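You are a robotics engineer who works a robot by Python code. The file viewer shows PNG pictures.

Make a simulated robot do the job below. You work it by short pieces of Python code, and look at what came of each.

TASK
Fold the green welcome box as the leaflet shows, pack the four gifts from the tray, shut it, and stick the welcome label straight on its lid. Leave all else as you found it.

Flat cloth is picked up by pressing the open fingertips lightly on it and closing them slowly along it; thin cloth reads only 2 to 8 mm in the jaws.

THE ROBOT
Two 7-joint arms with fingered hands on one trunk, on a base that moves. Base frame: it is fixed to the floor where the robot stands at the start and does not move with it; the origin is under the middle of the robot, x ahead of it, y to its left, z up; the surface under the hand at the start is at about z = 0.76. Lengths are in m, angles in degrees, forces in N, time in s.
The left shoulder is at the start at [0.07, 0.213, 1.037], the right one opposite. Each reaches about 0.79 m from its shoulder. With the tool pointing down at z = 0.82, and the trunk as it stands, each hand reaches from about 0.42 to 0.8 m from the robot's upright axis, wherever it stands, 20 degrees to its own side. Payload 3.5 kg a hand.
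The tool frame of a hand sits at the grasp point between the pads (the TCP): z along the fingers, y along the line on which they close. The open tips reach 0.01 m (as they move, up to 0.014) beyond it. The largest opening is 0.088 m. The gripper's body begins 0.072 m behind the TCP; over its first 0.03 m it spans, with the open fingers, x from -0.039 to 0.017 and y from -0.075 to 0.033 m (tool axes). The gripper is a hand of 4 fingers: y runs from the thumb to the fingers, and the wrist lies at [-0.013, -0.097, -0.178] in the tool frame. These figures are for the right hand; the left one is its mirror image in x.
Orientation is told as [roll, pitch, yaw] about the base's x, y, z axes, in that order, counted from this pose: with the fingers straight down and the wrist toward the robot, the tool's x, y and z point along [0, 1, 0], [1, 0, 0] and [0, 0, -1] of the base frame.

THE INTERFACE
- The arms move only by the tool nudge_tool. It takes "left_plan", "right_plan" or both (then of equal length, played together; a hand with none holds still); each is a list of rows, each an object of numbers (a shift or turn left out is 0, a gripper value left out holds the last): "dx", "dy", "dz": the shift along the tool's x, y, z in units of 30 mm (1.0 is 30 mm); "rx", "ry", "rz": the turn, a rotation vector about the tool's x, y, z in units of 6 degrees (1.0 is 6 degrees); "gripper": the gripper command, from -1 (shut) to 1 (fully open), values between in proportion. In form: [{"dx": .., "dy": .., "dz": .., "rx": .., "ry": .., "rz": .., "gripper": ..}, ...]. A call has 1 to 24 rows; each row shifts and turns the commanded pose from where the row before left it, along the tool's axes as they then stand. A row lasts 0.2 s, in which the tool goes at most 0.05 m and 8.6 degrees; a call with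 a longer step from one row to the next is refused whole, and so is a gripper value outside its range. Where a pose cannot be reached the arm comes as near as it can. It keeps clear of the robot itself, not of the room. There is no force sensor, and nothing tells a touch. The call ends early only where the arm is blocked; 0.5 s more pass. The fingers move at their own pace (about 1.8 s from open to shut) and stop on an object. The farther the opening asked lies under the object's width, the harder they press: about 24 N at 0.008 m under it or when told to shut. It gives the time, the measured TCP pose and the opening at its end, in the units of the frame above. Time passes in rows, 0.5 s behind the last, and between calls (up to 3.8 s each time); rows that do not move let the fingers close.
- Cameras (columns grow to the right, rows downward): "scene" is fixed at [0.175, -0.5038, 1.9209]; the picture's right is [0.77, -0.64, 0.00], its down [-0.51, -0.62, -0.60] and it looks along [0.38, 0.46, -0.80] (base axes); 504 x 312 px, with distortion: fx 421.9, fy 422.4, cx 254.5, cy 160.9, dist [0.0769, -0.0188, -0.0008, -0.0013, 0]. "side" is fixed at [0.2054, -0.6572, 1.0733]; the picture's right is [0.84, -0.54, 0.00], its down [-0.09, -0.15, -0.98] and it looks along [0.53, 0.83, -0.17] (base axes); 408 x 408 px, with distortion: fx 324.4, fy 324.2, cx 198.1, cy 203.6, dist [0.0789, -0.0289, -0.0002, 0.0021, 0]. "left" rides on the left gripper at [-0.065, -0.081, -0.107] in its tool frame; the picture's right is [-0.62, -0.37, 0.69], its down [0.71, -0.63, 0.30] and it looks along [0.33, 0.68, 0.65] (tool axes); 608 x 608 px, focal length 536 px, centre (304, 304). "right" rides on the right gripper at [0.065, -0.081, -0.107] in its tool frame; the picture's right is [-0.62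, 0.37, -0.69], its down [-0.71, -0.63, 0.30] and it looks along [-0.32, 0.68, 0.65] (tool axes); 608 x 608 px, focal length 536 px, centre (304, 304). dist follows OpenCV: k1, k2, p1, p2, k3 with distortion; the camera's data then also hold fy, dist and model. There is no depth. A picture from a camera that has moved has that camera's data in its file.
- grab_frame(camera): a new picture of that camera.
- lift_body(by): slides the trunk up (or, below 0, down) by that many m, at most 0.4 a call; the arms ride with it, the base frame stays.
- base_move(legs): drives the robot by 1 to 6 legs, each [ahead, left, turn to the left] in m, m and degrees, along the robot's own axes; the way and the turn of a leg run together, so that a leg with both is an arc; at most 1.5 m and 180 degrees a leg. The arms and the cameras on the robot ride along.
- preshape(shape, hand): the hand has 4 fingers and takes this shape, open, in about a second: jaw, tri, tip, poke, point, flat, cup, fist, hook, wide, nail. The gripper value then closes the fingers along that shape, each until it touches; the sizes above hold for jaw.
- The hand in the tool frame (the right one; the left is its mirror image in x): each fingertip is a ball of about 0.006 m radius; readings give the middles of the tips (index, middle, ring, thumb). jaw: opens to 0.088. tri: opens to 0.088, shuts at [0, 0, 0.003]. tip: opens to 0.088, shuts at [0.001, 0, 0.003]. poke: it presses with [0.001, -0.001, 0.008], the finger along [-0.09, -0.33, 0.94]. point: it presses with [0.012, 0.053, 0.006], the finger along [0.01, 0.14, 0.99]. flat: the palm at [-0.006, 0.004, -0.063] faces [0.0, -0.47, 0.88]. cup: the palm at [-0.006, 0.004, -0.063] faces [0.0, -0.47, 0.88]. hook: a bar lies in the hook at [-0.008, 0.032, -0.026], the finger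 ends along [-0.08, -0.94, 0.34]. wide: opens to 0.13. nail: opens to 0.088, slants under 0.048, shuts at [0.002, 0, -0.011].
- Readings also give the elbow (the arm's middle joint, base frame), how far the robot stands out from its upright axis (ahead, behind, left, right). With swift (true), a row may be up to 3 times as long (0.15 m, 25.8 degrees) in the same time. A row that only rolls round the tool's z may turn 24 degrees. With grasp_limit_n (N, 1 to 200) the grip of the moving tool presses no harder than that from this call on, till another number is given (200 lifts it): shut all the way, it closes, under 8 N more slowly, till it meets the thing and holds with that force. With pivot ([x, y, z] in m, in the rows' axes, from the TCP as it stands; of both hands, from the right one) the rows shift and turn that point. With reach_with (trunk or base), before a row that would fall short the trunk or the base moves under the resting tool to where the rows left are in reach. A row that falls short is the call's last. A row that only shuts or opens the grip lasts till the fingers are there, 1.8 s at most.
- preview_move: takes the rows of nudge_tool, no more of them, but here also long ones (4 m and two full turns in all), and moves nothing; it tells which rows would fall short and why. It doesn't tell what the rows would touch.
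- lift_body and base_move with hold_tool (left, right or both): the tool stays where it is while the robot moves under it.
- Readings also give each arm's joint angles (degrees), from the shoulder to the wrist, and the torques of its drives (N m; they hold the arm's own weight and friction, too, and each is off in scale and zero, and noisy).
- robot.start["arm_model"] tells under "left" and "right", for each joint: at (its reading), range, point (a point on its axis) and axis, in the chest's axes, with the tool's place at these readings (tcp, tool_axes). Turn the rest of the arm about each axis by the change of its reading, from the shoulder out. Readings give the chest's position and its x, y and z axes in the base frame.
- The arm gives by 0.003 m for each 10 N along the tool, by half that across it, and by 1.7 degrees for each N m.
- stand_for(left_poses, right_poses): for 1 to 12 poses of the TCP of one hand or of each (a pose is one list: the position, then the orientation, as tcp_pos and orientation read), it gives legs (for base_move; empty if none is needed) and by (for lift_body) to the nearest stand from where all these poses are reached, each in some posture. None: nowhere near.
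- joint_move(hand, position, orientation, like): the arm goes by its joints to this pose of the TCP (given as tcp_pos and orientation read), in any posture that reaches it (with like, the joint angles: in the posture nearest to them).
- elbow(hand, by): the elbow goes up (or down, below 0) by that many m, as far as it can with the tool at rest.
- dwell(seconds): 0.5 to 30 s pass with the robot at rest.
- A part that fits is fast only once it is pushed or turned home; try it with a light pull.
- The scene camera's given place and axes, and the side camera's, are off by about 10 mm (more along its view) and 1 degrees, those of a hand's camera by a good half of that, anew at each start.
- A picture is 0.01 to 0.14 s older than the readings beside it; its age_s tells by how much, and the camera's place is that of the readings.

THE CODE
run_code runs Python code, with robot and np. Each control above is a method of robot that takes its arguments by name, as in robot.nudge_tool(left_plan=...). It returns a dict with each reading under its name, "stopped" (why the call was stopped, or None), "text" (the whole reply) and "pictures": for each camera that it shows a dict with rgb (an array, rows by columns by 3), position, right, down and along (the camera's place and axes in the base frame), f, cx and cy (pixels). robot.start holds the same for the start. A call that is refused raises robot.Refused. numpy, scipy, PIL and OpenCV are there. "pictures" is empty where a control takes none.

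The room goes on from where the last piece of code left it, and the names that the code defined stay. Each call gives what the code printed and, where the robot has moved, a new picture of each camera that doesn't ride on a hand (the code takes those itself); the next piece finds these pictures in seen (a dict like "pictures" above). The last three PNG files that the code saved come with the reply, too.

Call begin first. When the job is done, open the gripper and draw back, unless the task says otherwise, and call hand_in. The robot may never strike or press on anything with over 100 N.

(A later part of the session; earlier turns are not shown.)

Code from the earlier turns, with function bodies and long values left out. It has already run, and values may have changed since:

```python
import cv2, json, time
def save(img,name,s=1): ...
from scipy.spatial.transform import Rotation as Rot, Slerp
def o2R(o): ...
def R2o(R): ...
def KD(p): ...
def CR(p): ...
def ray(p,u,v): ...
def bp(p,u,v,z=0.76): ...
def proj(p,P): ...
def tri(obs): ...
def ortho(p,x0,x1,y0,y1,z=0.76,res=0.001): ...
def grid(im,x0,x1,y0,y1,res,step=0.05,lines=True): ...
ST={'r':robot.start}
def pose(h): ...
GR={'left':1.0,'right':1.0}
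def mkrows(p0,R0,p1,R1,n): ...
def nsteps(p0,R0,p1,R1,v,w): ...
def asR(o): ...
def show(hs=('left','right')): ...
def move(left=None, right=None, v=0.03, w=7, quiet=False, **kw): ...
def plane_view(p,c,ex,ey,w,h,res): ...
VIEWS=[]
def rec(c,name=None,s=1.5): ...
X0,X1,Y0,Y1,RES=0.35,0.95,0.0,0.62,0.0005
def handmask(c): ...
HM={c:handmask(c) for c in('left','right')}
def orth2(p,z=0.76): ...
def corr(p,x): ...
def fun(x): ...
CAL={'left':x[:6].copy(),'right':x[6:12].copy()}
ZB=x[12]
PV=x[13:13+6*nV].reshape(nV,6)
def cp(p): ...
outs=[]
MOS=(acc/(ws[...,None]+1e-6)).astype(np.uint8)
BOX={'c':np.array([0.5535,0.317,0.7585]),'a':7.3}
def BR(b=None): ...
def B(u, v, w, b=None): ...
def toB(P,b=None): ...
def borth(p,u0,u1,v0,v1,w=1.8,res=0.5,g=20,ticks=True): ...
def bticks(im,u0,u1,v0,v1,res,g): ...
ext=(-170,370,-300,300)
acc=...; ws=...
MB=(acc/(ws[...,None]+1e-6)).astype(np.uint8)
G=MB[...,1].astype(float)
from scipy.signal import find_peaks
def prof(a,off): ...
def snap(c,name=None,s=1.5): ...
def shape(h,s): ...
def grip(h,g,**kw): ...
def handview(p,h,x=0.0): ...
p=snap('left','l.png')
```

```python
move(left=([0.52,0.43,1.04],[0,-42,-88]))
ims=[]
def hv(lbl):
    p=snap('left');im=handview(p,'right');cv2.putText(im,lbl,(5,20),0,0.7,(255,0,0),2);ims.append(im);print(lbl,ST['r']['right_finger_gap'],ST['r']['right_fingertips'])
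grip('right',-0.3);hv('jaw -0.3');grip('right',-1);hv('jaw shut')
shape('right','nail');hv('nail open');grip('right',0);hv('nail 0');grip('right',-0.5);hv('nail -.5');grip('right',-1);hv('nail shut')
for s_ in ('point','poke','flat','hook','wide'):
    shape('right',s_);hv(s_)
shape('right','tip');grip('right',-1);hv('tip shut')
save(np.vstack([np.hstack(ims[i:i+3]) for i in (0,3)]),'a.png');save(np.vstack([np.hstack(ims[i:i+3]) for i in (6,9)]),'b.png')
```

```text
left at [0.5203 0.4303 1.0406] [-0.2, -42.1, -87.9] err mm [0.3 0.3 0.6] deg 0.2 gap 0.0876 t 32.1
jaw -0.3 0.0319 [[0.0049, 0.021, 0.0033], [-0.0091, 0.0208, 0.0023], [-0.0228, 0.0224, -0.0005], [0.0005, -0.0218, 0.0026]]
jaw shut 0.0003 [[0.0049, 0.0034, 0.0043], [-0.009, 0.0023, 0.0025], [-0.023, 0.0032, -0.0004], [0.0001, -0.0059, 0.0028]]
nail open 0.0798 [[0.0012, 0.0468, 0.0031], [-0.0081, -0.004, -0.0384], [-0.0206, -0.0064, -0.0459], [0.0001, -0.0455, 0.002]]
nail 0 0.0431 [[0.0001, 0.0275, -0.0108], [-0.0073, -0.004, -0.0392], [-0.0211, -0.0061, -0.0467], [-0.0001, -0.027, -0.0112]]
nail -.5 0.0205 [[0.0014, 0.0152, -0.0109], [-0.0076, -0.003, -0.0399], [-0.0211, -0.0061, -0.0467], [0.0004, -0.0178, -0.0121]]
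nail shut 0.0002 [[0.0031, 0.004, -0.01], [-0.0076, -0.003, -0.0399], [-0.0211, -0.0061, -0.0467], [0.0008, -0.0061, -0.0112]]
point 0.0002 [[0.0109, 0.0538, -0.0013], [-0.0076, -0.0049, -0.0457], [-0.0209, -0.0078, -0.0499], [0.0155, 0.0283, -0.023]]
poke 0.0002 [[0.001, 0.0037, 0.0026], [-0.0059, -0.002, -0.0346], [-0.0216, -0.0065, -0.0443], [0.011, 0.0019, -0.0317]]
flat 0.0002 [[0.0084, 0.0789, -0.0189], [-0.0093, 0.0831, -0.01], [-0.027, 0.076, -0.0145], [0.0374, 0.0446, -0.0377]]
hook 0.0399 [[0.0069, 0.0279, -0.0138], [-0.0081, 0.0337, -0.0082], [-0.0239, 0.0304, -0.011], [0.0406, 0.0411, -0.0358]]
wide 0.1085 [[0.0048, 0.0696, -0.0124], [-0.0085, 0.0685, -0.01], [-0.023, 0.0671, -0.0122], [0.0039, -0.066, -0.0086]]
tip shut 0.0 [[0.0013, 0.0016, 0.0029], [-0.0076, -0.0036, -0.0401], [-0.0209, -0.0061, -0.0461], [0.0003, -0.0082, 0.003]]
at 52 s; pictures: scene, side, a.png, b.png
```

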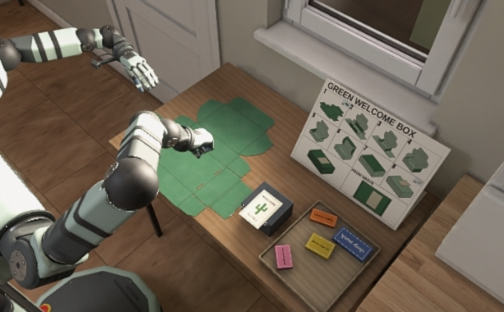

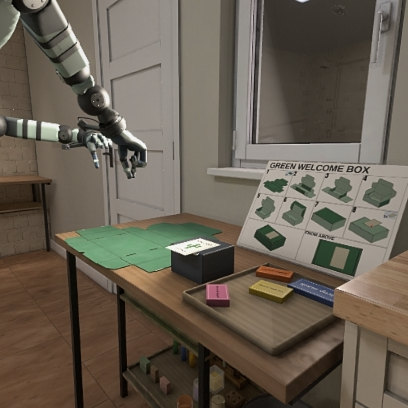

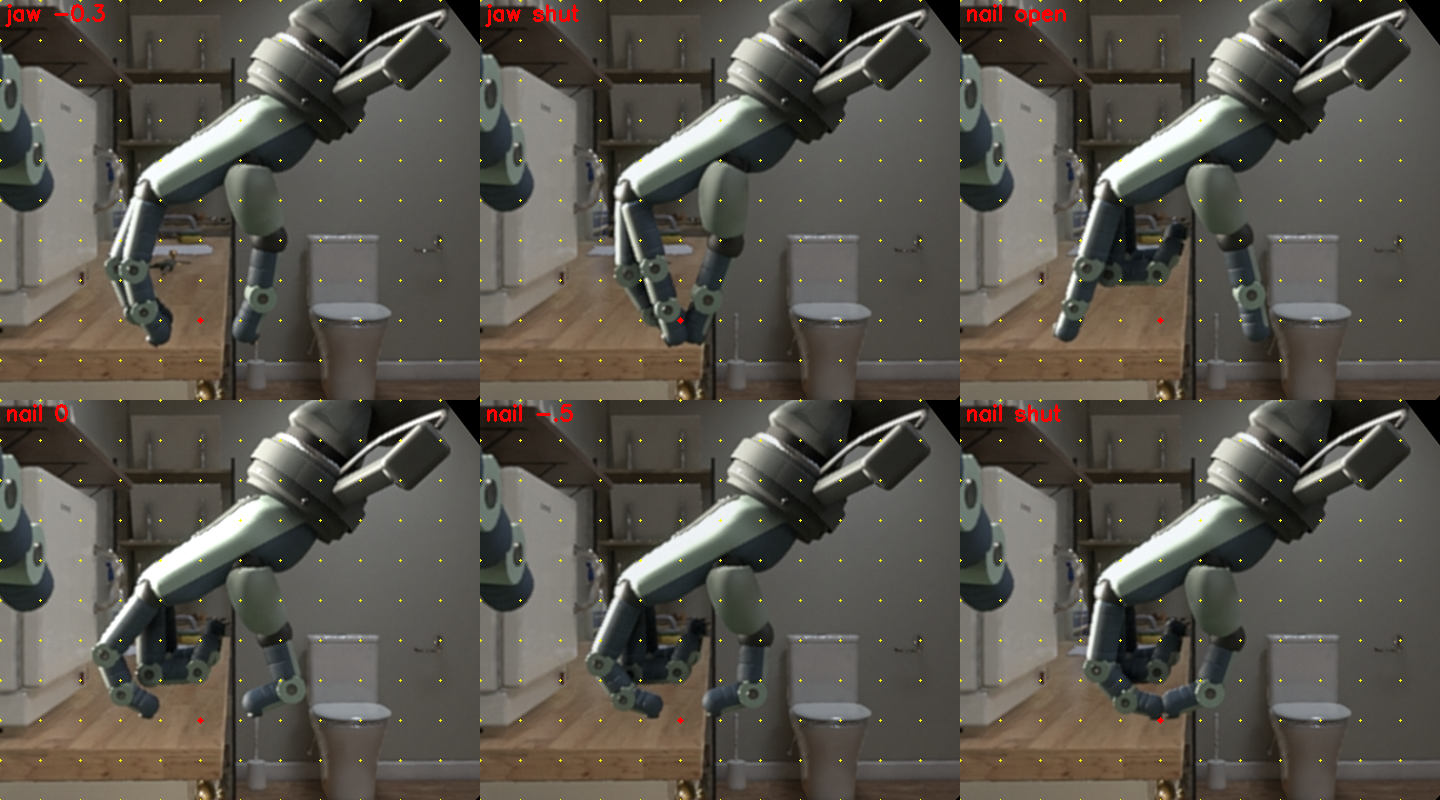

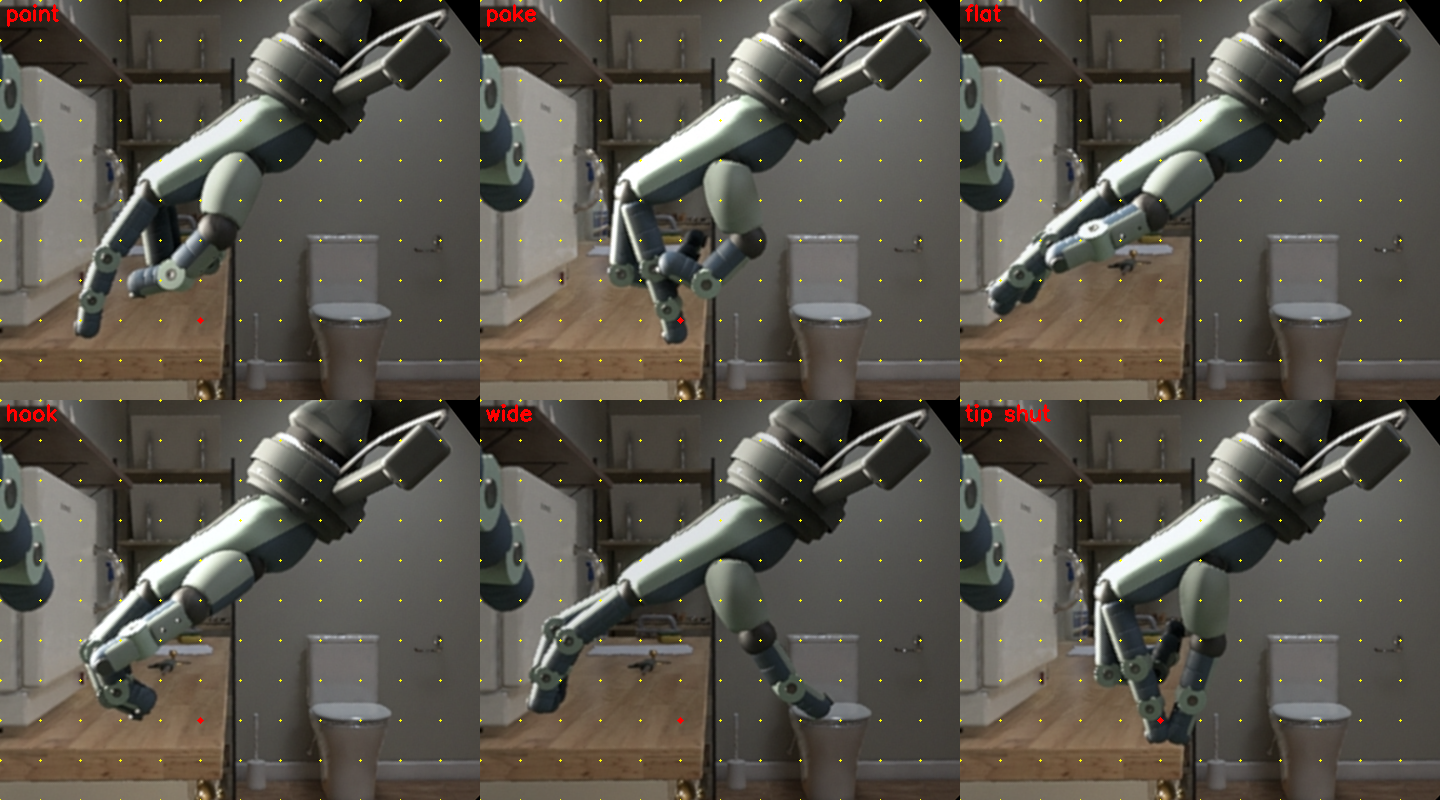

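```python
def BO(roll=0,pitch=0,yaw=0,b=None): return BR(b)@o2R([roll,pitch,yaw])
shape('right','jaw')
move(left=(B(30,70,120),BO(0,0,-75),0.3),right=(B(-120,-120,200),BO(0,-20,0)))
move(left=(B(30,70,22),BO(0,0,-75)),v=0.015)
def rel(h,d,n=1,**kw):
    p,R=pose(h);dd=R.T@(BR()@np.array(d,float))/30/n
    r=robot.nudge_tool(**{h+'_plan':[dict(dx=float(dd[0]),dy=float(dd[1]),dz=float(dd[2]))]*n},**kw);ST['r']=r
    if r['stopped']: print('STOPPED',r['stopped'])
    return r
def st(h):
    r=ST['r'];print(h[0],toB(r[h+'_tcp_pos']).round(1),R2o(BR().T@pose(h)[1]).round(1),'tips',(np.array(r[h+'_fingertips'])*1000).round(1).tolist(),'tq',r[h+'_joint torques'])
st('left')
for i in range(9):
    rel('left',[0,0,-1.5]);st('left')
snap('left','l.png');
```

```text
left at [0.5754 0.3886 0.8762] [0.1, 0.3, -67.6] err mm [ 1.  -1.6 -2.3] deg 0.3 gap 0.0573 t 55.3
right at [0.4482 0.1827 0.962 ] [0.1, -19.6, 7.4] err mm [-1.5 -0.   3.5] deg 0.4 gap 0.0871 t 55.3
left at [0.5743 0.391  0.7803] [0.1, 0.2, -67.7] err mm [-0.1  0.8 -0.2] deg 0.2 gap 0.0573 t 57.0
l [30.  70.8 21.8] [  0.1   0.2 -75. ] tips [[-4.5, 33.8, 3.7], [8.9, 33.7, 2.7], [23.6, 34.7, 0.7], [0.1, -35.8, 2.9]] tq [12.17, 1.98, 2.47, -2.5, -1.07, -0.01, 0.11]
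l [29.  70.7 20.3] [  0.1   0.2 -75. ] tips [[-4.5, 33.8, 3.7], [8.9, 33.7, 2.7], [23.6, 34.7, 0.7], [0.1, -35.8, 2.9]] tq [11.53, 1.39, 2.61, -3.18, -1.07, -0.01, 0.11]
l [31.6 70.4 21. ] [  0.1   0.2 -75. ] tips [[-4.5, 33.8, 3.7], [8.9, 33.7, 2.7], [23.6, 34.7, 0.7], [0.1, -35.8, 2.9]] tq [11.53, 1.42, 2.63, -3.25, -1.1, -0.12, 0.08]
l [29.8 70.1 18.7] [  0.1   0.2 -75. ] tips [[-4.5, 33.8, 3.7], [8.9, 33.7, 2.7], [23.6, 34.7, 0.7], [0.1, -35.8, 2.9]] tq [11.41, 1.44, 2.61, -3.33, -1.08, -0.1, 0.12]
l [29.6 70.4 17.2] [  0.1   0.2 -75. ] tips [[-4.5, 33.8, 3.7], [8.9, 33.7, 2.7], [23.6, 34.7, 0.7], [0.1, -35.8, 2.9]] tq [11.49, 1.97, 2.52, -2.68, -1.04, -0.04, 0.14]
l [30.2 71.5 15.6] [  0.1   0.2 -75. ] tips [[-4.5, 33.8, 3.7], [8.9, 33.7, 2.7], [23.6, 34.7, 0.7], [0.1, -35.8, 2.9]] tq [11.56, 1.31, 2.45, -3.29, -1.09, -0.11, 0.12]
l [30.6 72.  14.6] [  0.1   0.2 -75. ] tips [[-4.5, 33.8, 3.7], [8.9, 33.7, 2.7], [23.6, 34.7, 0.7], [0.1, -35.8, 2.9]] tq [11.36, 2.17, 2.41, -2.6, -0.98, -0.02, 0.09]
l [30.9 71.4 14.2] [ -0.3  -0.1 -75. ] tips [[-4.5, 33.8, 3.7], [8.9, 33.7, 2.7], [23.6, 34.7, 0.7], [0.1, -35.8, 2.9]] tq [10.99, 1.79, 2.3, -2.93, -0.91, -0.02, 0.11]
l [29.2 70.7 13.1] [ -0.2  -0.1 -74.9] tips [[-4.5, 33.8, 3.7], [8.9, 33.7, 2.7], [23.6, 34.7, 0.7], [-0.3, -36.4, 2.3]] tq [9.54, 0.77, 1.38, -1.97, -0.43, -0.16, 0.15]
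l [29.4 70.4 13.2] [ -0.2  -0.5 -75.1] tips [[-4.5, 33.8, 3.7], [8.7, 32.7, 3.3], [23.6, 34.7, 0.7], [-0.3, -36.4, 2.3]] tq [8.71, 1.21, 0.8, -2.2, -0.21, 0.19, 0.02]
at 62 s; pictures: scene, side, l.png
```

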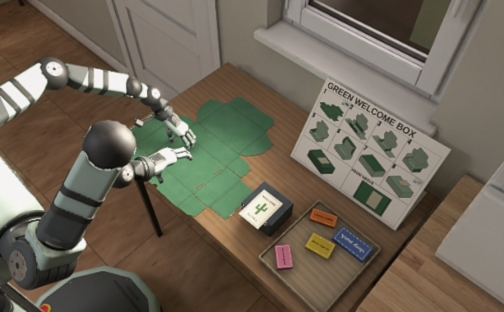

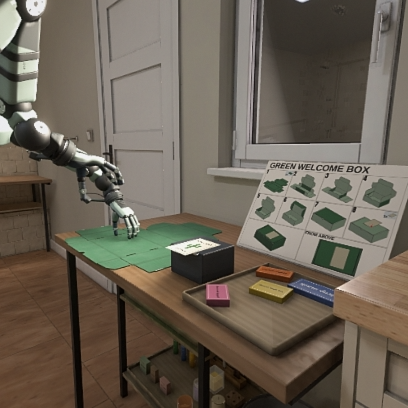

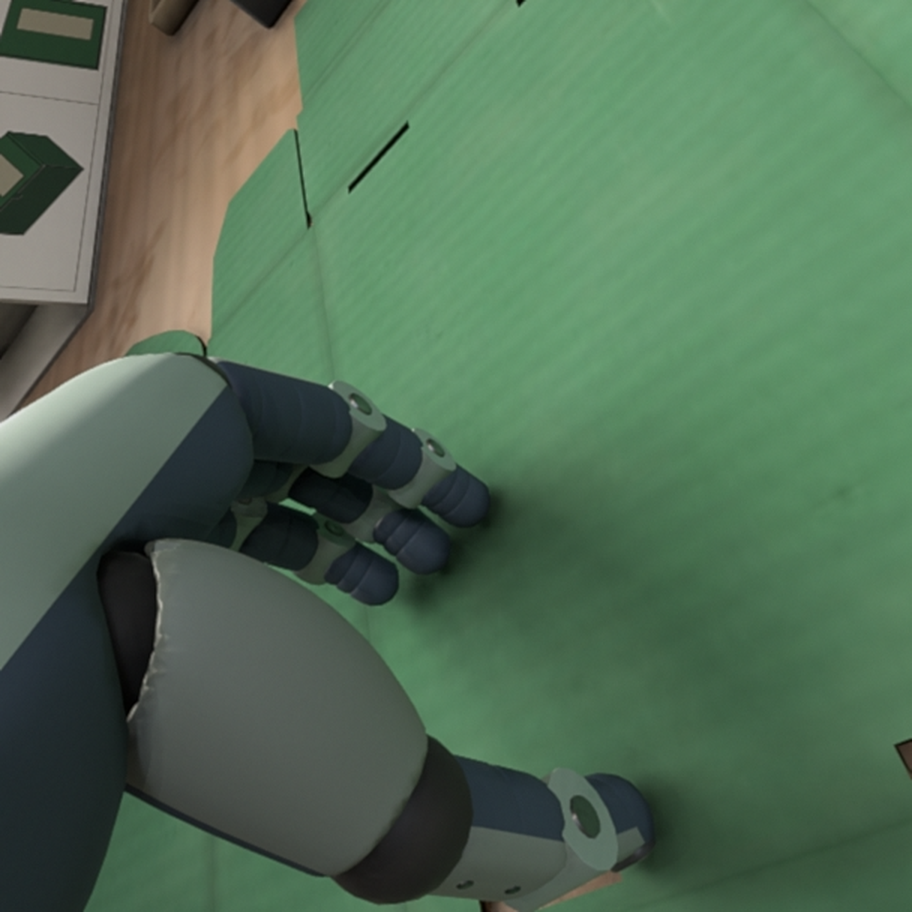

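```python
CMD={'left':[B(30.2,70.8,9.5),BO(0.1,0.2,-75)],'right':list(pose('right'))}
def blend(h,k=0.35):
    p,R=pose(h);CMD[h][0]=CMD[h][0]+k*(p-CMD[h][0])
    CMD[h][1]=CMD[h][1]@Rot.from_rotvec(k*Rot.from_matrix(CMD[h][1].T@R).as_rotvec()).as_matrix()
def resync(h): CMD[h]=list(pose(h))
def plan(W,v,w):
    cur={h:tuple(CMD[h]) for h in W};plans={h:[] for h in W}
    for i in range(max(len(x) for x in W.values())):
        tg={}
        for h in W:
            x=W[h][min(i,len(W[h])-1)]
            tg[h]=(cur[h][0] if x[0] is None else np.array(x[0],float),cur[h][1] if x[1] is None else asR(x[1]),x[2] if len(x)>2 else None)
        n=max(nsteps(*cur[h],*tg[h][:2],v,w) for h in W)
        for h in W:
            rows=mkrows(*cur[h],*tg[h][:2],n)
            if tg[h][2] is not None:
                for r_ in rows: r_['gripper']=float(tg[h][2])
            plans[h]+=rows;cur[h]=tg[h][:2]
    return plans,cur
def WW(left,right): return {h:([x] if isinstance(x,tuple) else x) for h,x in (('left',left),('right',right)) if x is not None}
class Stop(Exception): pass
def move(left=None,right=None,v=0.03,w=7,free=True,quiet=False,**kw):
    W=WW(left,right);plans,cur=plan(W,v,w);N=len(next(iter(plans.values())))
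    for k in range(0,N,24):
        r=robot.nudge_tool(**{h+'_plan':plans[h][k:k+24] for h in W},**kw);ST['r']=r
        if r['stopped']:
            for h in W: resync(h);st(h)
            raise Stop(r['stopped'])
    for h in W:
        CMD[h]=list(cur[h]);p,R=pose(h);e=BR().T@(p-cur[h][0])*1000;ea=np.degrees(Rot.from_matrix(R.T@cur[h][1]).magnitude())
        if not quiet or np.linalg.norm(e)>4: print(h[0],toB(p).round(1),R2o(BR().T@R).round(1),'err',e.round(1),'%.1fdeg'%ea,'gap',r[h+'_finger_gap'],'tq',r[h+'_joint torques'][:5])
        if free and np.linalg.norm(e)<6: blend(h)
    return r
def prev(left=None,right=None):
    W=WW(left,right);plans,cur=plan(W,5,170)
    t=robot.preview_move(**{h+'_plan':plans[h][:24] for h in W})['text'];print(t);return t
def rel(h,d,v=0.01,free=False,**kw):
    return move(**{h:(CMD[h][0]+BR()@np.array(d,float)/1000,None)},v=v,free=free,**kw)
def tips(h):
    t,R=pose(h);return np.array([toB(t+R@np.array(f)) for f in ST['r'][h+'_fingertips']]).round(1)
def at(uvw,R,off): return (B(*uvw)-R@np.array(off,float),R)
shape('right','nail');grip('right',0)
TH=np.array(ST['r']['right_fingertips'][3]);print(TH)
Rf=BO(0,-35,0)
prev(right=[at((-170,-50,40),Rf,TH),at((-160,-50,-10),Rf,TH),at((-60,-50,60),BO(0,-20,0),TH)])
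move(right=[at((-170,-50,40),Rf,TH)])
move(right=[at((-160,-50,-10),Rf,TH)],v=0.015)
print(tips('right'))
snap('right','r.png');
```

```text
[ 0.0002 -0.029  -0.0107]
right hand would fall short: row 1, 2, 3 (row 1: the arm would meet the robot's body; short by 0.107 m and 10.0 degrees; another posture of the arm reaches the last pose; with reach_with the robot looks for a place from which the rows are in reach)
right fingertips at the last pose, as now bent (base frame): [[0.556, 0.267, 0.836], [0.519, 0.254, 0.852], [0.516, 0.239, 0.858], [0.503, 0.26, 0.816]]
r [-129.   -97.3  151.8] [ -0.1 -24.9   0.2] err [ 11.1 -47.1 103.9] 10.1deg gap 0.0441 tq [15.09, 3.47, 0.82, -1.05, 1.22]
r [-126.9  -96.5  116.7] [ -0.1 -24.9   0.2] err [  3.2 -46.3 118.8] 10.1deg gap 0.0441 tq [15.9, 3.09, 0.66, -0.24, 1.27]
[[-106.1  -94.9  138.1]
 [-146.3 -103.6  150.7]
 [-150.  -117.6  155.5]
 [-157.7  -96.3  114.2]]
at 68 s; pictures: scene, side, r.png
```

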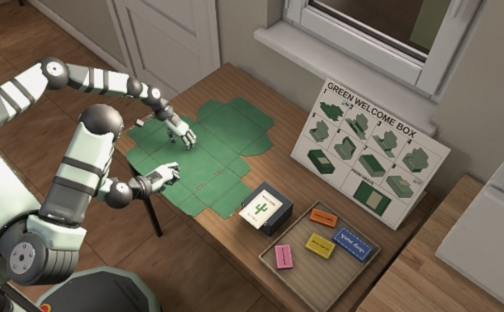

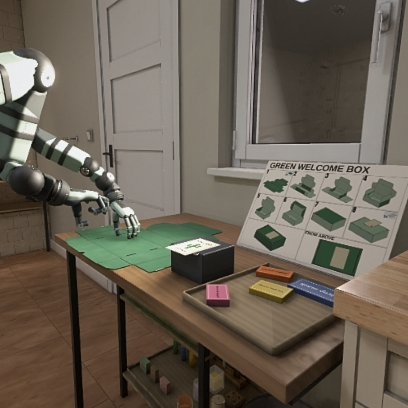

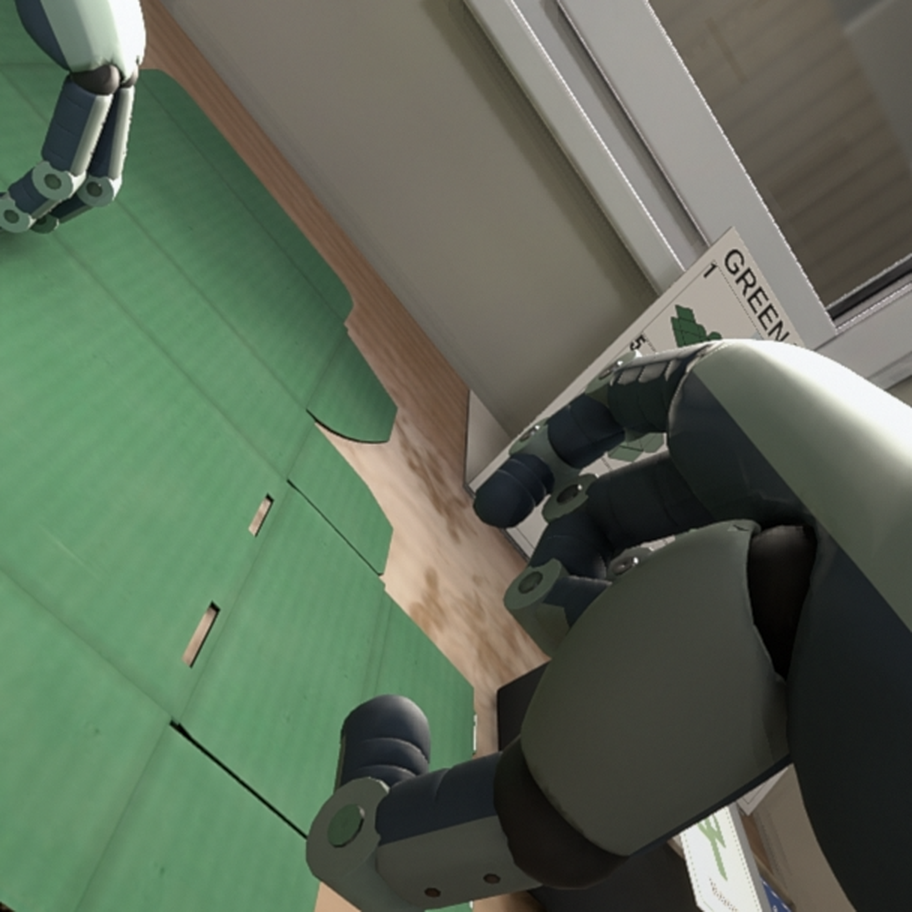

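```python
print(ST['r']['text'][:400]); print([k for k in ST['r']])
resync('right')
move(right=(B(-90,-110,160),BO(0,-15,0)))
rel('left',[0,0,25],free=True)
r=robot.base_move(legs=[[-0.12,0.0,1.5]],hold_tool='left');ST['r']=r;print(r['text'])
resync('left');resync('right');st('left');st('right')
prev(right=[at((-170,-50,40),Rf,TH),at((-160,-50,-10),Rf,TH),at((-60,-50,60),BO(0,-20,0),TH)])
```

```text
t: 67.8
left_tcp_pos: [0.5762, 0.3896, 0.774]
left_orientation: [-0.3, -0.5, -67.7]
left_finger_gap: 0.0495
left_shape: jaw
left_fingertips: [[-0.0053, 0.0309, 0.0042], [0.0083, 0.0331, 0.0025], [0.0236, 0.0347, 0.0007], [0.0002, -0.0307, 0.0025]]
left_joint angles: [93.3, 17.9, 46.3, 59.7, 11.8, -33.2, -95.1]
left_joint torques: [8.35, 2.22, 0.5, -1.42, -0.05, 0.07, -0.04]
left_elbow: [0.3141, 0.
['stopped', 'text', 't', 'left_tcp_pos', 'left_orientation', 'left_finger_gap', 'left_shape', 'left_fingertips', 'left_joint angles', 'left_joint torques', 'left_elbow', 'right_tcp_pos', 'right_orientation', 'right_finger_gap', 'right_shape', 'right_fingertips', 'right_joint angles', 'right_joint torques', 'right_elbow', 'right hand out of reach, approached as far as the arm can', "right joints allow a turn about the tool's z of", 'trunk travel left (down, up)', 'robot x, y, heading', 'stands out', 'chest position', 'chest axes', 'pictures']
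r [ -88.9 -111.6  161.8] [  0.1 -15.2  -0.1] err [ 1.1 -1.6  1.8] 0.2deg gap 0.0442 tq [15.73, 1.57, 1.87, -2.47, 0.26]
l [28.6 69.9 35. ] [ -0.3  -0.1 -75. ] err [-1.6 -0.9  0.5] 0.5deg gap 0.056 tq [11.87, 1.84, 2.7, -3.25, -1.02]
t: 71.5
left_tcp_pos: [0.5766, 0.3907, 0.7923]
left_orientation: [0.0, 0.1, -67.6]
left_finger_gap: 0.056
left_shape: jaw
left_fingertips: [[-0.0054, 0.0342, 0.0042], [0.0091, 0.0341, 0.0035], [0.0236, 0.0347, 0.0007], [-0.0003, -0.0343, 0.0021]]
left_joint angles: [89.0, 7.3, 44.0, 34.5, 10.9, -48.8, -92.9]
left_joint torques: [12.82, 2.26, 1.46, -3.97, -0.84, -0.02, 0.09]
left_elbow: [0.2773, 0.5113, 1.0905]
right_tcp_pos: [0.4345, 0.1952, 0.9176]
right_orientation: [0.1, -14.9, 7.7]
right_finger_gap: 0.0442
right_shape: nail
right_fingertips: [[0.0015, 0.0279, -0.0107], [-0.0071, -0.0033, -0.039], [-0.0211, -0.0047, -0.0449], [0.0002, -0.029, -0.0107]]
right_joint angles: [135.0, 8.5, 40.3, 131.1, 50.2, 37.2, 21.1]
right_joint torques: [17.38, 1.35, 2.17, -2.2, 0.48, 0.56, 0.03]
right_elbow: [0.2625, 0.0346, 1.3061]
trunk travel left (down, up): [-0.679, 0.161]
robot x, y, heading: [-0.0566, 0.2407, 6.5]
stands out: [0.693, 0.265, 0.305, 0.312]
chest position: [-0.0514, 0.2403, 1.115]
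chest axes: [[0.9938, 0.1114, -0.0043], [-0.1114, 0.9938, -0.0002], [0.0042, 0.0006, 1.0]]
cut short: leg 1
l [32.3 70.2 33.8] [  0.    0.1 -74.9] tips [[-5.4, 34.2, 4.2], [9.1, 34.1, 3.5], [23.6, 34.7, 0.7], [-0.3, -34.3, 2.1]] tq [12.82, 2.26, 1.46, -3.97, -0.84, -0.02, 0.09]
r [-133.5 -105.7  159.1] [  0.1 -14.9   0.4] tips [[1.5, 27.9, -10.7], [-7.1, -3.3, -39.0], [-21.1, -4.7, -44.9], [0.2, -29.0, -10.7]] tq [17.38, 1.35, 2.17, -2.2, 0.48, 0.56, 0.03]
right hand would fall short: row 1, 2 (row 1: joint 2, 5 at its end (1 is at the shoulder); short by 0.042 m and 6.0 degrees; another posture of the arm reaches the last pose; with reach_with the robot looks for a place from which the rows are in reach)
right fingertips at the last pose, as now bent (base frame): [[0.553, 0.268, 0.84], [0.516, 0.255, 0.856], [0.513, 0.24, 0.861], [0.5, 0.261, 0.82]]
at 71 s; pictures: scene, side
```

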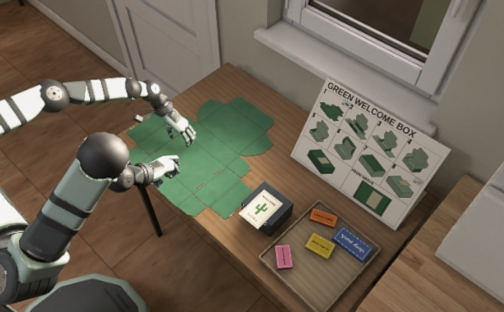

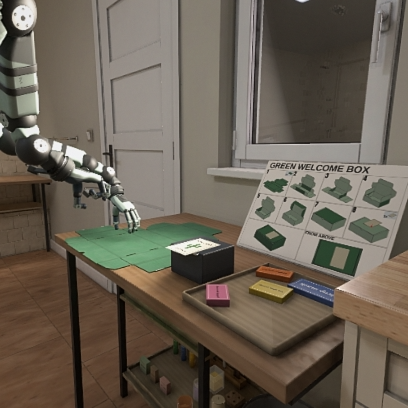

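```python
AM=robot.start['arm_model']
def fk(h,q,full=False):
    m=AM[h];R=np.eye(3);t=np.zeros(3);ax=[];pt=[]
    for a,p,d in zip(np.array(m['axis']),np.array(m['point']),np.radians(np.array(q)-m['at'])):
        a=a/np.linalg.norm(a);ax.append(R@a);pt.append(R@p+t)
        K=np.array([[0,-a[2],a[1]],[a[2],0,-a[0]],[-a[1],a[0],0]]);Ri=np.eye(3)+np.sin(d)*K+(1-np.cos(d))*K@K
        t=t+R@(p-Ri@p);R=R@Ri
    P=R@np.array(m['tcp'])+t;Rt=R@np.array(m['tool_axes']).T
    return (P,Rt,np.array(ax),np.array(pt)) if full else (P,Rt)
def chest(d=(0,0,0)):
    r=ST['r'];Rc=np.array(r['chest axes']).T;return np.array(r['chest position'])+Rc@np.array(d),Rc
for h in('left','right'):
    c,Rc=chest();P,R=fk(h,ST['r'][h+'_joint angles']);print(c+Rc@P-pose(h)[0],np.abs(Rc@R-pose(h)[1]).max())
def ik(h,P,R,q0,d=(0,0,0),it=60,centre=0.0):
    c,Rc=chest(d);P=Rc.T@(P-c);R=Rc.T@R;rg=np.array(AM[h]['range']);q=np.array(q0,float);mid=rg.mean(1);hw=(rg[:,1]-rg[:,0])/2
    for i in range(it):
        p,r_,ax,pt=fk(h,q,True);e=np.r_[P-p,0.3*Rot.from_matrix(R@r_.T).as_rotvec()]
        J=np.vstack([np.cross(ax,p-pt).T,0.3*ax.T]);Ji=J.T@np.linalg.inv(J@J.T+1e-4*np.eye(6));dq=Ji@e
        if centre and i<it-8:
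            g=-((q-mid)/hw)**5;dq=dq+centre*(np.eye(7)-Ji@J)@g
        elif np.linalg.norm(e)<2e-4: break
        q=np.clip(q+np.degrees(dq)*min(1,0.4/(abs(dq).max()+1e-9)),rg[:,0],rg[:,1])
    mg=np.minimum(q-rg[:,0],rg[:,1]-q)
    return q,np.linalg.norm(e),mg.min(),c+Rc@pt[3]
rng=np.random.default_rng(0)
def best(h,P,R,d=(0,0,0),n=6,pr=True):
    rg=np.array(AM[h]['range']);out=[]
    for k in range(n):
        q0=ST['r'][h+'_joint angles'] if k==0 else rg.mean(1)+(rg[:,1]-rg[:,0])*rng.uniform(-.35,.35,7)
        q,e,mg,el=ik(h,P,R,q0,d,centre=0.5)
        if e<1e-3 and not any(abs(q-o[1]).max()<20 for o in out): out.append((mg,q,el))
    out.sort(key=lambda o:-o[0])
    if pr:
        for mg,q,el in out[:3]: print('  ',h[0],'margin %.0f'%mg,q.round(0),'elbow',el.round(2))
    return out
tests=[('right',at((-160,-50,-10),Rf,TH)),('right',(B(100,-100,40),BO(0,0,60))),('right',(B(0,-110,60),BO(0,0,90))),('left',(B(30,70,10),BO(0,0,-75))),('left',(B(30,70,10),BO(0,0,-20))),('left',(B(150,60,150),BO(0,-40,-20)))]
for d in [(0,0,0),(0,0,-0.1),(0,0,0.12)]:
    print(d)
    for h,(P,R) in tests: print(' ',toB(P).round(),R2o(BR().T@R).round());best(h,P,R,d)
```

```text
[ 0.0006 -0.0014  0.0017] 0.003241580914152954
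[-0.0001 -0.0016  0.0014] 0.0034037135939878893
(0, 0, 0)
  [-130.  -50.   -2.] [  0. -35.   0.]
   r margin 22 [ 86.   9.  36. 109.  -5.  93. -43.] elbow [0.33 0.04 1.07]
   r margin 3 [  27.   20.   93.  102.  -79.   45. -169.] elbow [ 0.18 -0.02  0.86]
  [ 100. -100.   40.] [ 0.  0. 60.]
  [  -0. -110.   60.] [ 0.  0. 90.]
   r margin 32 [ 94.   9.  27.  39. -18. -59. -82.] elbow [0.34 0.03 1.11]
  [30. 70. 10.] [  0.   0. -75.]
   l margin 29 [ 86.   6.  34.  31.  -5. -49. -80.] elbow [0.28 0.5  1.07]
   l margin 10 [  72.  -10. -133.   12.  -30.   69.   66.] elbow [0.28 0.46 1.04]
  [30. 70. 10.] [  0.   0. -20.]
   l margin 38 [ 91.  15.  58.  65.  31.   8. -54.] elbow [0.28 0.54 1.1 ]
  [150.  60. 150.] [ -0. -40. -20.]
   l margin 42 [ 90.  19.  57.  60.  -8.  20. -67.] elbow [0.27 0.56 1.1 ]
(0, 0, -0.1)
  [-130.  -50.   -2.] [  0. -35.   0.]
   r margin 20 [ 88.  24.  56. 124.  -0.  95. -60.] elbow [ 0.33 -0.03  0.99]
  [ 100. -100.   40.] [ 0.  0. 60.]
  [  -0. -110.   60.] [ 0.  0. 90.]
   r margin 35 [108.  12.  28.  48. -14. -63. -79.] elbow [0.33 0.02 1.08]
  [30. 70. 10.] [  0.   0. -75.]
   l margin 33 [102.  10.  37.  47.   3. -49. -81.] elbow [0.28 0.53 1.05]
   l margin 30 [103.   7.  21.  44. -22. -48. -60.] elbow [0.28 0.52 1.05]
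   l margin 5 [  65.  -13. -142.   41.   33.   94.  129.] elbow [0.27 0.44 0.91]
  [30. 70. 10.] [  0.   0. -20.]
   l margin 40 [105.  17.  57.  73.  38.   2. -47.] elbow [0.27 0.55 1.08]
  [150.  60. 150.] [ -0. -40. -20.]
   l margin 45 [103.  22.  61.  67.   4.  19. -63.] elbow [0.26 0.58 1.06]
   l margin 37 [112.  14.  38.  67.  -3.  19. -43.] elbow [0.26 0.54 1.1 ]
(0, 0, 0.12)
  [-130.  -50.   -2.] [  0. -35.   0.]
   r margin 24 [ 65.   1.  23.  79. -43.  84. -65.] elbow [0.29 0.07 1.08]
   r margin 19 [ 70.  -4.  29.  83.  20.  86. -10.] elbow [0.3  0.1  1.11]
  [ 100. -100.   40.] [ 0.  0. 60.]
  [  -0. -110.   60.] [ 0.  0. 90.]
  [30. 70. 10.] [  0.   0. -75.]
  [30. 70. 10.] [  0.   0. -20.]
   l margin 29 [ 72.   6.  58.  40.  20.   4. -64.] elbow [0.27 0.5  1.13]
   l margin 21 [ 79.  -2.  22.  42.   5.  -2. -30.] elbow [0.28 0.47 1.15]
  [150.  60. 150.] [ -0. -40. -20.]
   l margin 29 [ 70.   8.  59.  31. -19.  11. -71.] elbow [0.26 0.5  1.12]
   l margin 23 [ 79.  -0.  16.  32. -19.  23. -29.] elbow [0.27 0.48 1.15]
at 71 s; pictures: none, as the robot has not moved
```

```python
_mv=move
def move(left=None,right=None,v=0.03,w=7,free=True,quiet=False,check=True,**kw):
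    W=WW(left,right);plans,cur=plan(W,v,w);N=len(next(iter(plans.values())))
    if check:
        pl=plans if N<=24 else plan(W,0.12,30)[0]
        if len(next(iter(pl.values())))>24: pl=plan(W,5,170)[0]
        t=robot.preview_move(**{h+'_plan':pl[h][:24] for h in W})['text']
        if 'fall short' in t: raise Stop('PREVIEW '+t[:420])
    for k in range(0,N,24):
        r=robot.nudge_tool(**{h+'_plan':plans[h][k:k+24] for h in W},**kw);ST['r']=r
        sh=[k_ for k_ in r if 'out of reach' in k_]
        if r['stopped'] or sh:
            for h in W: resync(h);st(h)
            raise Stop(str(r['stopped'])+str([(k_,r[k_]) for k_ in sh]))
    for h in W:
        CMD[h]=list(cur[h]);p,R=pose(h);e=BR().T@(p-cur[h][0])*1000;ea=np.degrees(Rot.from_matrix(R.T@cur[h][1]).magnitude())
        if not quiet or np.linalg.norm(e)>4: print(h[0],toB(p).round(1),R2o(BR().T@R).round(1),'err',e.round(1),'%.1fdeg'%ea,'gap',r[h+'_finger_gap'],'tq',r[h+'_joint torques'][:5])
        if free and np.linalg.norm(e)<6: blend(h)
    return r
def lift(by,hold=None):
    r=robot.lift_body(by=by,**({'hold_tool':hold} if hold else {}));ST['r']=r;resync('left');resync('right');print('lift',r['chest position'],r['stopped'],[k for k in r if 'short' in k])
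def drive(a,l=0,t=0,hold=None):
    r=robot.base_move(legs=[[a,l,t]],**({'hold_tool':hold} if hold else {}));ST['r']=r;resync('left');resync('right');print('drive',r['robot x, y, heading'],r['stopped'],[k for k in r if 'short' in k])
def jm(h,P,R,like=None):
    r=robot.joint_move(hand=h,position=[float(a) for a in P],orientation=[float(a) for a in R2o(R)],**({'like':[float(a) for a in like]} if like is not None else {}));ST['r']=r
    CMD[h]=[np.array(P),R];print(h[0],'jm err',((pose(h)[0]-P)*1000).round(1),r[h+'_joint angles'],r['stopped'])
move(left=(B(30,70,60),BO(0,0,-55)))
lift(-0.07,'both');show()
for yaw in (0,20):
    Rf=BO(0,-35,yaw)
    prev(right=[at((-170,-50,40),Rf,TH),at((-160,-50,-10),Rf,TH),at((-60,-50,60),BO(0,-20,yaw),TH)])
    best('right',*at((-160,-50,-10),Rf,TH))
```

```text
l [30.6 69.  61.4] [ -0.1   0.3 -55. ] err [ 0.6 -1.   1.4] 0.3deg gap 0.056 tq [11.83, 1.28, 2.53, -3.41, -1.12]
lift [-0.0533, 0.2388, 1.0464] None []
left [0.5744, 0.3884, 0.8205] [-0.1, 0.2, -47.8] gap 0.056 jaw q [106.0, 17.4, 52.2, 62.1, 25.1, -27.6, -78.2] tq [11.6, 1.22, 2.67, -3.97, -1.08, 0.07, 0.1]
right [0.4349, 0.1949, 0.9189] [0.1, -15.0, 7.7] gap 0.0442 nail q [146.5, 14.0, 44.6, 132.0, 50.3, 24.7, 16.3] tq [14.45, 1.32, 2.16, -3.24, 0.28, 0.61, 0.04]
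right hand would fall short: row 1, 2 (row 1: the arm would meet the robot's body; short by 0.042 m and 6.0 degrees; another posture of the arm reaches the last pose; with reach_with the robot looks for a place from which the rows are in reach)
right fingertips at the last pose, as now bent (base frame): [[0.552, 0.268, 0.838], [0.515, 0.255, 0.854], [0.513, 0.241, 0.86], [0.499, 0.261, 0.819]]
   r margin 21 [ 93.  14.  39. 119. -23.  94. -65.] elbow [0.33 0.01 1.04]
   r margin 21 [ 82.  23.  61. 119.  24.  94. -40.] elbow [ 0.32 -0.02  1.  ]
every row is in reach
right fingertips at the last pose, as now bent (base frame): [[0.547, 0.285, 0.839], [0.516, 0.261, 0.854], [0.518, 0.246, 0.86], [0.499, 0.261, 0.819]]
   r margin 20 [  77.   30.   46.  119.  -64.   59. -125.] elbow [ 0.3  -0.07  0.97]
   r margin 9 [112. -14.   4. 121. -38.  79. -38.] elbow [0.3  0.14 1.13]
   r margin 7 [115. -16.  13. 122.   3.  80.  -3.] elbow [0.29 0.15 1.14]
at 74 s; pictures: scene, side
```

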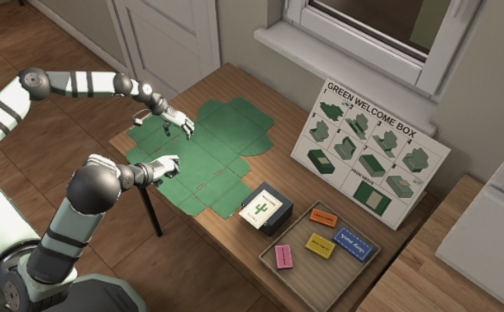

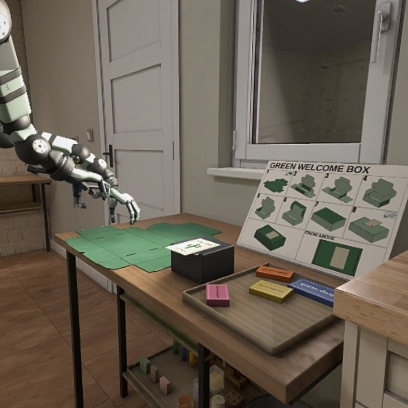

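```python
move(left=(B(30,65,25),BO(0,0,-55)));move(left=(B(30,65,9),None),v=0.006,free=False)
Rf=BO(0,-35,20)
move(right=[at((-170,-50,40),Rf,TH)])
move(right=[at((-160,-50,-10),Rf,TH)],v=0.015)
print(tips('right'),ST['r']['right_joint angles'])
snap('right','r.png');
```

```text
l [28.7 66.8 22.2] [  0.3  -0.1 -55.1] err [-1.3  1.8 -2.8] 0.3deg gap 0.056 tq [11.73, 2.19, 2.82, -3.26, -1.14]
l [30.6 64.9 13.5] [  0.4  -0.5 -55. ] err [ 0.6 -0.1  4.5] 0.6deg gap 0.0549 tq [9.26, 1.38, 0.85, -2.25, -0.04]
r [-140.6  -41.3   49.7] [  0.2 -35.2  20.2] err [ 1.3 -1.3  1.8] 0.4deg gap 0.0442 tq [17.67, 2.77, 0.72, -0.81, 0.22]
r [-132.5  -39.4   -2.5] [  0.2 -34.9  20. ] err [-0.6  0.6 -0.4] 0.2deg gap 0.0442 tq [18.44, 2.62, 0.65, -0.36, 0.19]
[[-117.2  -32.3   22.2]
 [-153.5  -54.7   27.6]
 [-152.9  -69.5   31.6]
 [-160.6  -49.5  -10.3]] [114.6, -16.9, 16.4, 122.4, 20.8, 80.6, 13.2]
at 79 s; pictures: scene, side, r.png
```

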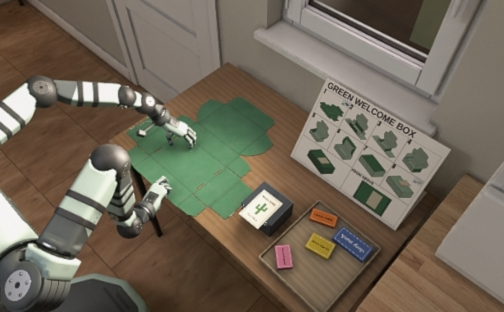

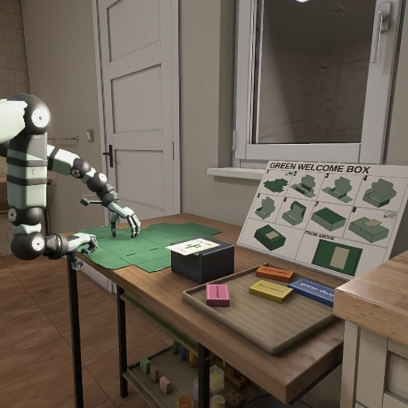

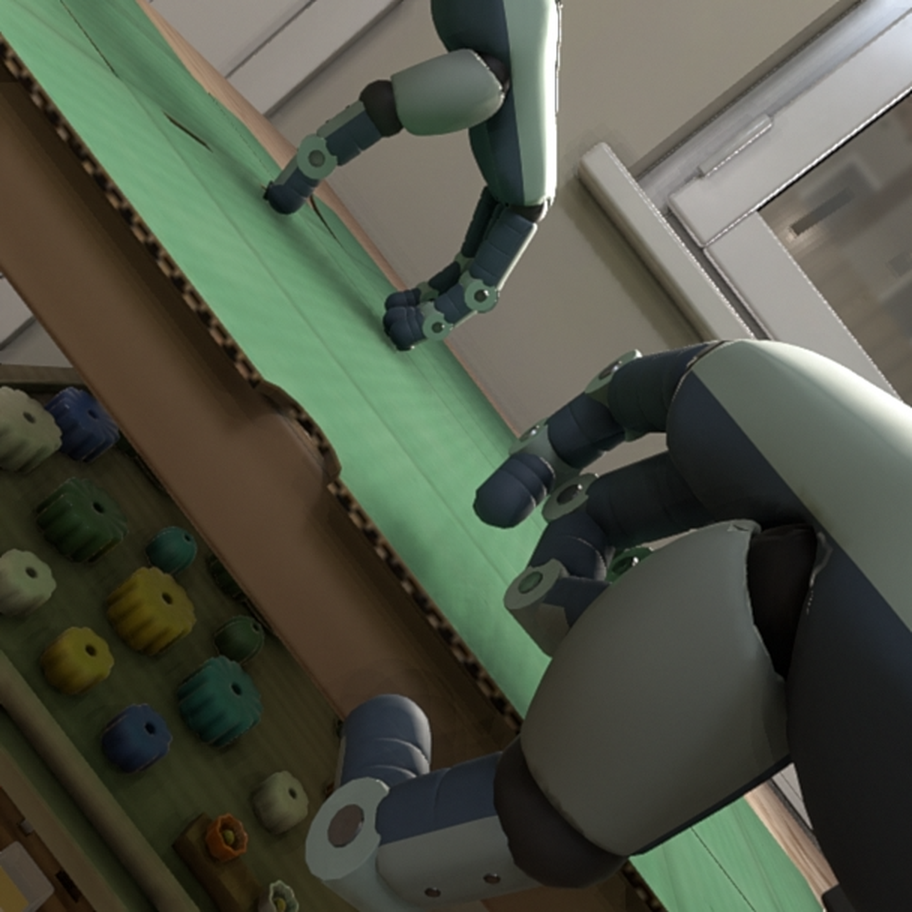

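```python
def fw(th,rho=58,v=-50,off=7.5):
    t=np.radians(th);return (-74.5-rho*np.cos(t)-off*np.sin(t),v,1+rho*np.sin(t)-off*np.cos(t))
move(right=[at((-141,-50,-10),Rf,TH),at((-141,-50,4),Rf,TH),at((-136,-50,10),Rf,TH)]+[at(fw(t),Rf,TH) for t in (25,38,50)],v=0.006,free=False)
print(tips('right'));snap('right','r.png');snap('left','l.png',1);
```

```text
r [-92.9 -40.8  44.7] [  0.2 -34.9  20. ] err [-3.6 -0.9 -3.8] 0.2deg gap 0.0441 tq [22.45, 2.58, 0.18, -4.78, -0.77]
[[ -77.7  -33.7   69.4]
 [-114.   -56.2   74.8]
 [-113.4  -70.9   78.8]
 [-121.4  -52.    37.8]]
at 83 s; pictures: scene, side, r.png, l.png
```

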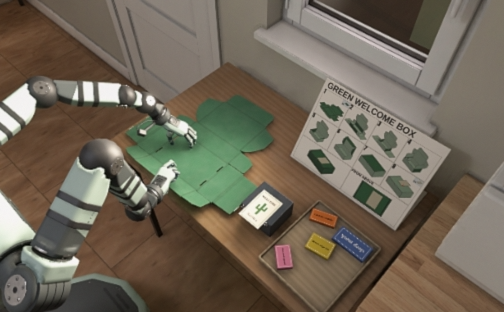

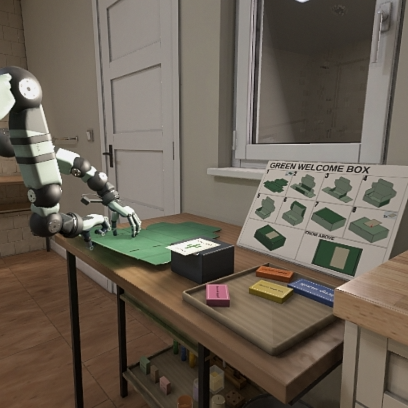

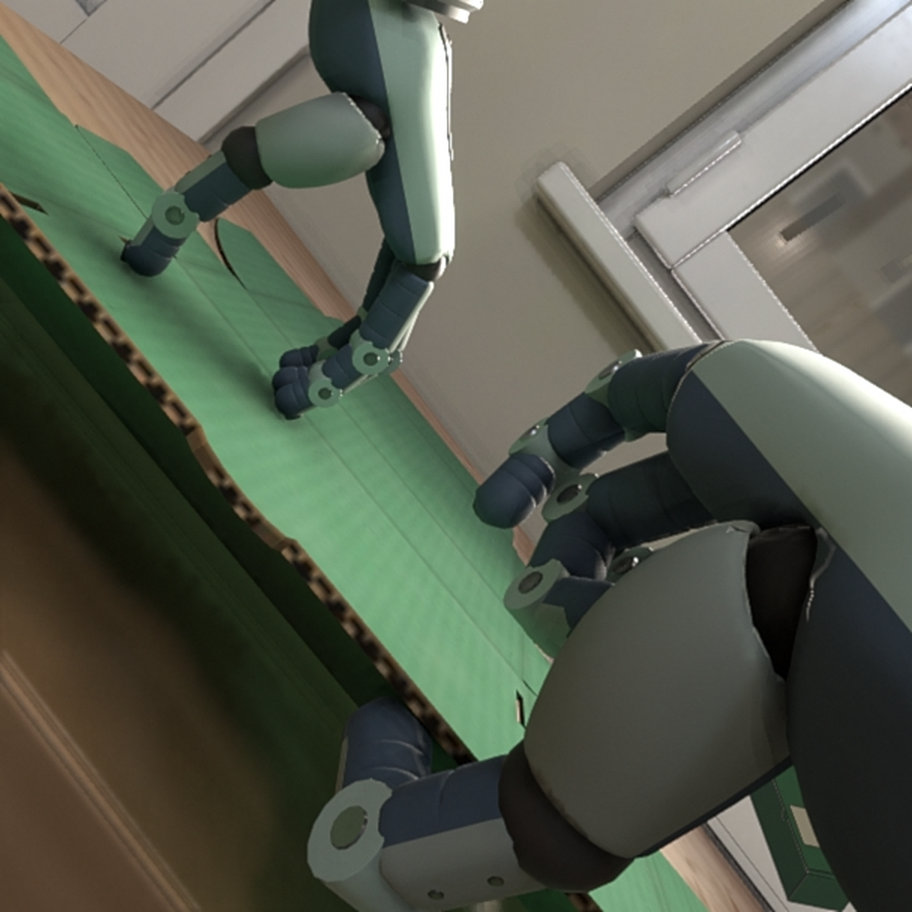

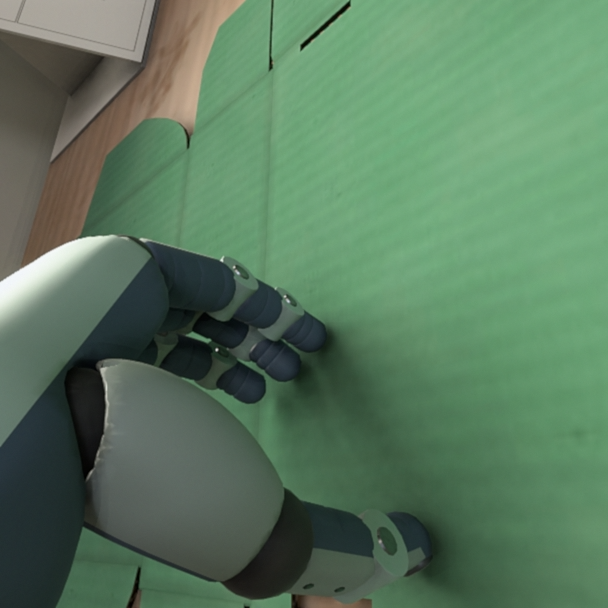

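```python
st('left');st('right')
def crop(c,box,s,name=None,p=None):
    p=p or snap(c);x0,y0,x1,y1=box;im=cv2.resize(np.ascontiguousarray(p['rgb'][y0:y1,x0:x1]),None,fx=s,fy=s,interpolation=cv2.INTER_CUBIC)
    if name: save(im,name)
    return im
a=crop('side',(30,180,230,290),5)
move(right=[at(fw(t),Rf,TH) for t in (38,25)]+[at((-136,-50,10),Rf,TH),at((-141,-50,4),Rf,TH),at((-141,-50,-10),Rf,TH)],v=0.008,free=False)
b=crop('side',(30,180,230,290),5);save(np.vstack([a,b]),'a.png');st('left');snap('right','r.png',1);
```

```text
l [32.9 63.6 19.2] [  0.6  -0.5 -54.9] tips [[-5.0, 34.4, 4.0], [8.8, 34.4, 3.0], [23.6, 34.7, 0.7], [0.9, -34.8, 2.9]] tq [6.2, 1.44, -0.74, -0.07, 1.03, -0.39, -0.1]
r [-92.9 -40.8  44.7] [  0.2 -34.9  20. ] tips [[1.5, 27.9, -10.7], [-7.1, -3.3, -39.0], [-21.1, -4.7, -44.9], [-0.7, -29.0, -11.8]] tq [22.45, 2.58, 0.18, -4.78, -0.77, 1.47, 0.04]
r [-116.9  -40.1    6.5] [  0.2 -35.1  19.9] err [-4.1 -0.1  8.6] 0.2deg gap 0.0432 tq [8.16, 1.2, 0.11, -0.87, 0.52]
l [27.9 65.9 14. ] [  0.6  -0.8 -55.2] tips [[-5.2, 34.2, 3.1], [9.8, 36.2, 3.2], [23.6, 34.7, 0.7], [-0.6, -37.6, 3.7]] tq [9.15, 1.03, 1.18, -1.99, -0.07, -0.28, 0.12]
at 85 s; pictures: scene, side, a.png, r.png
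```

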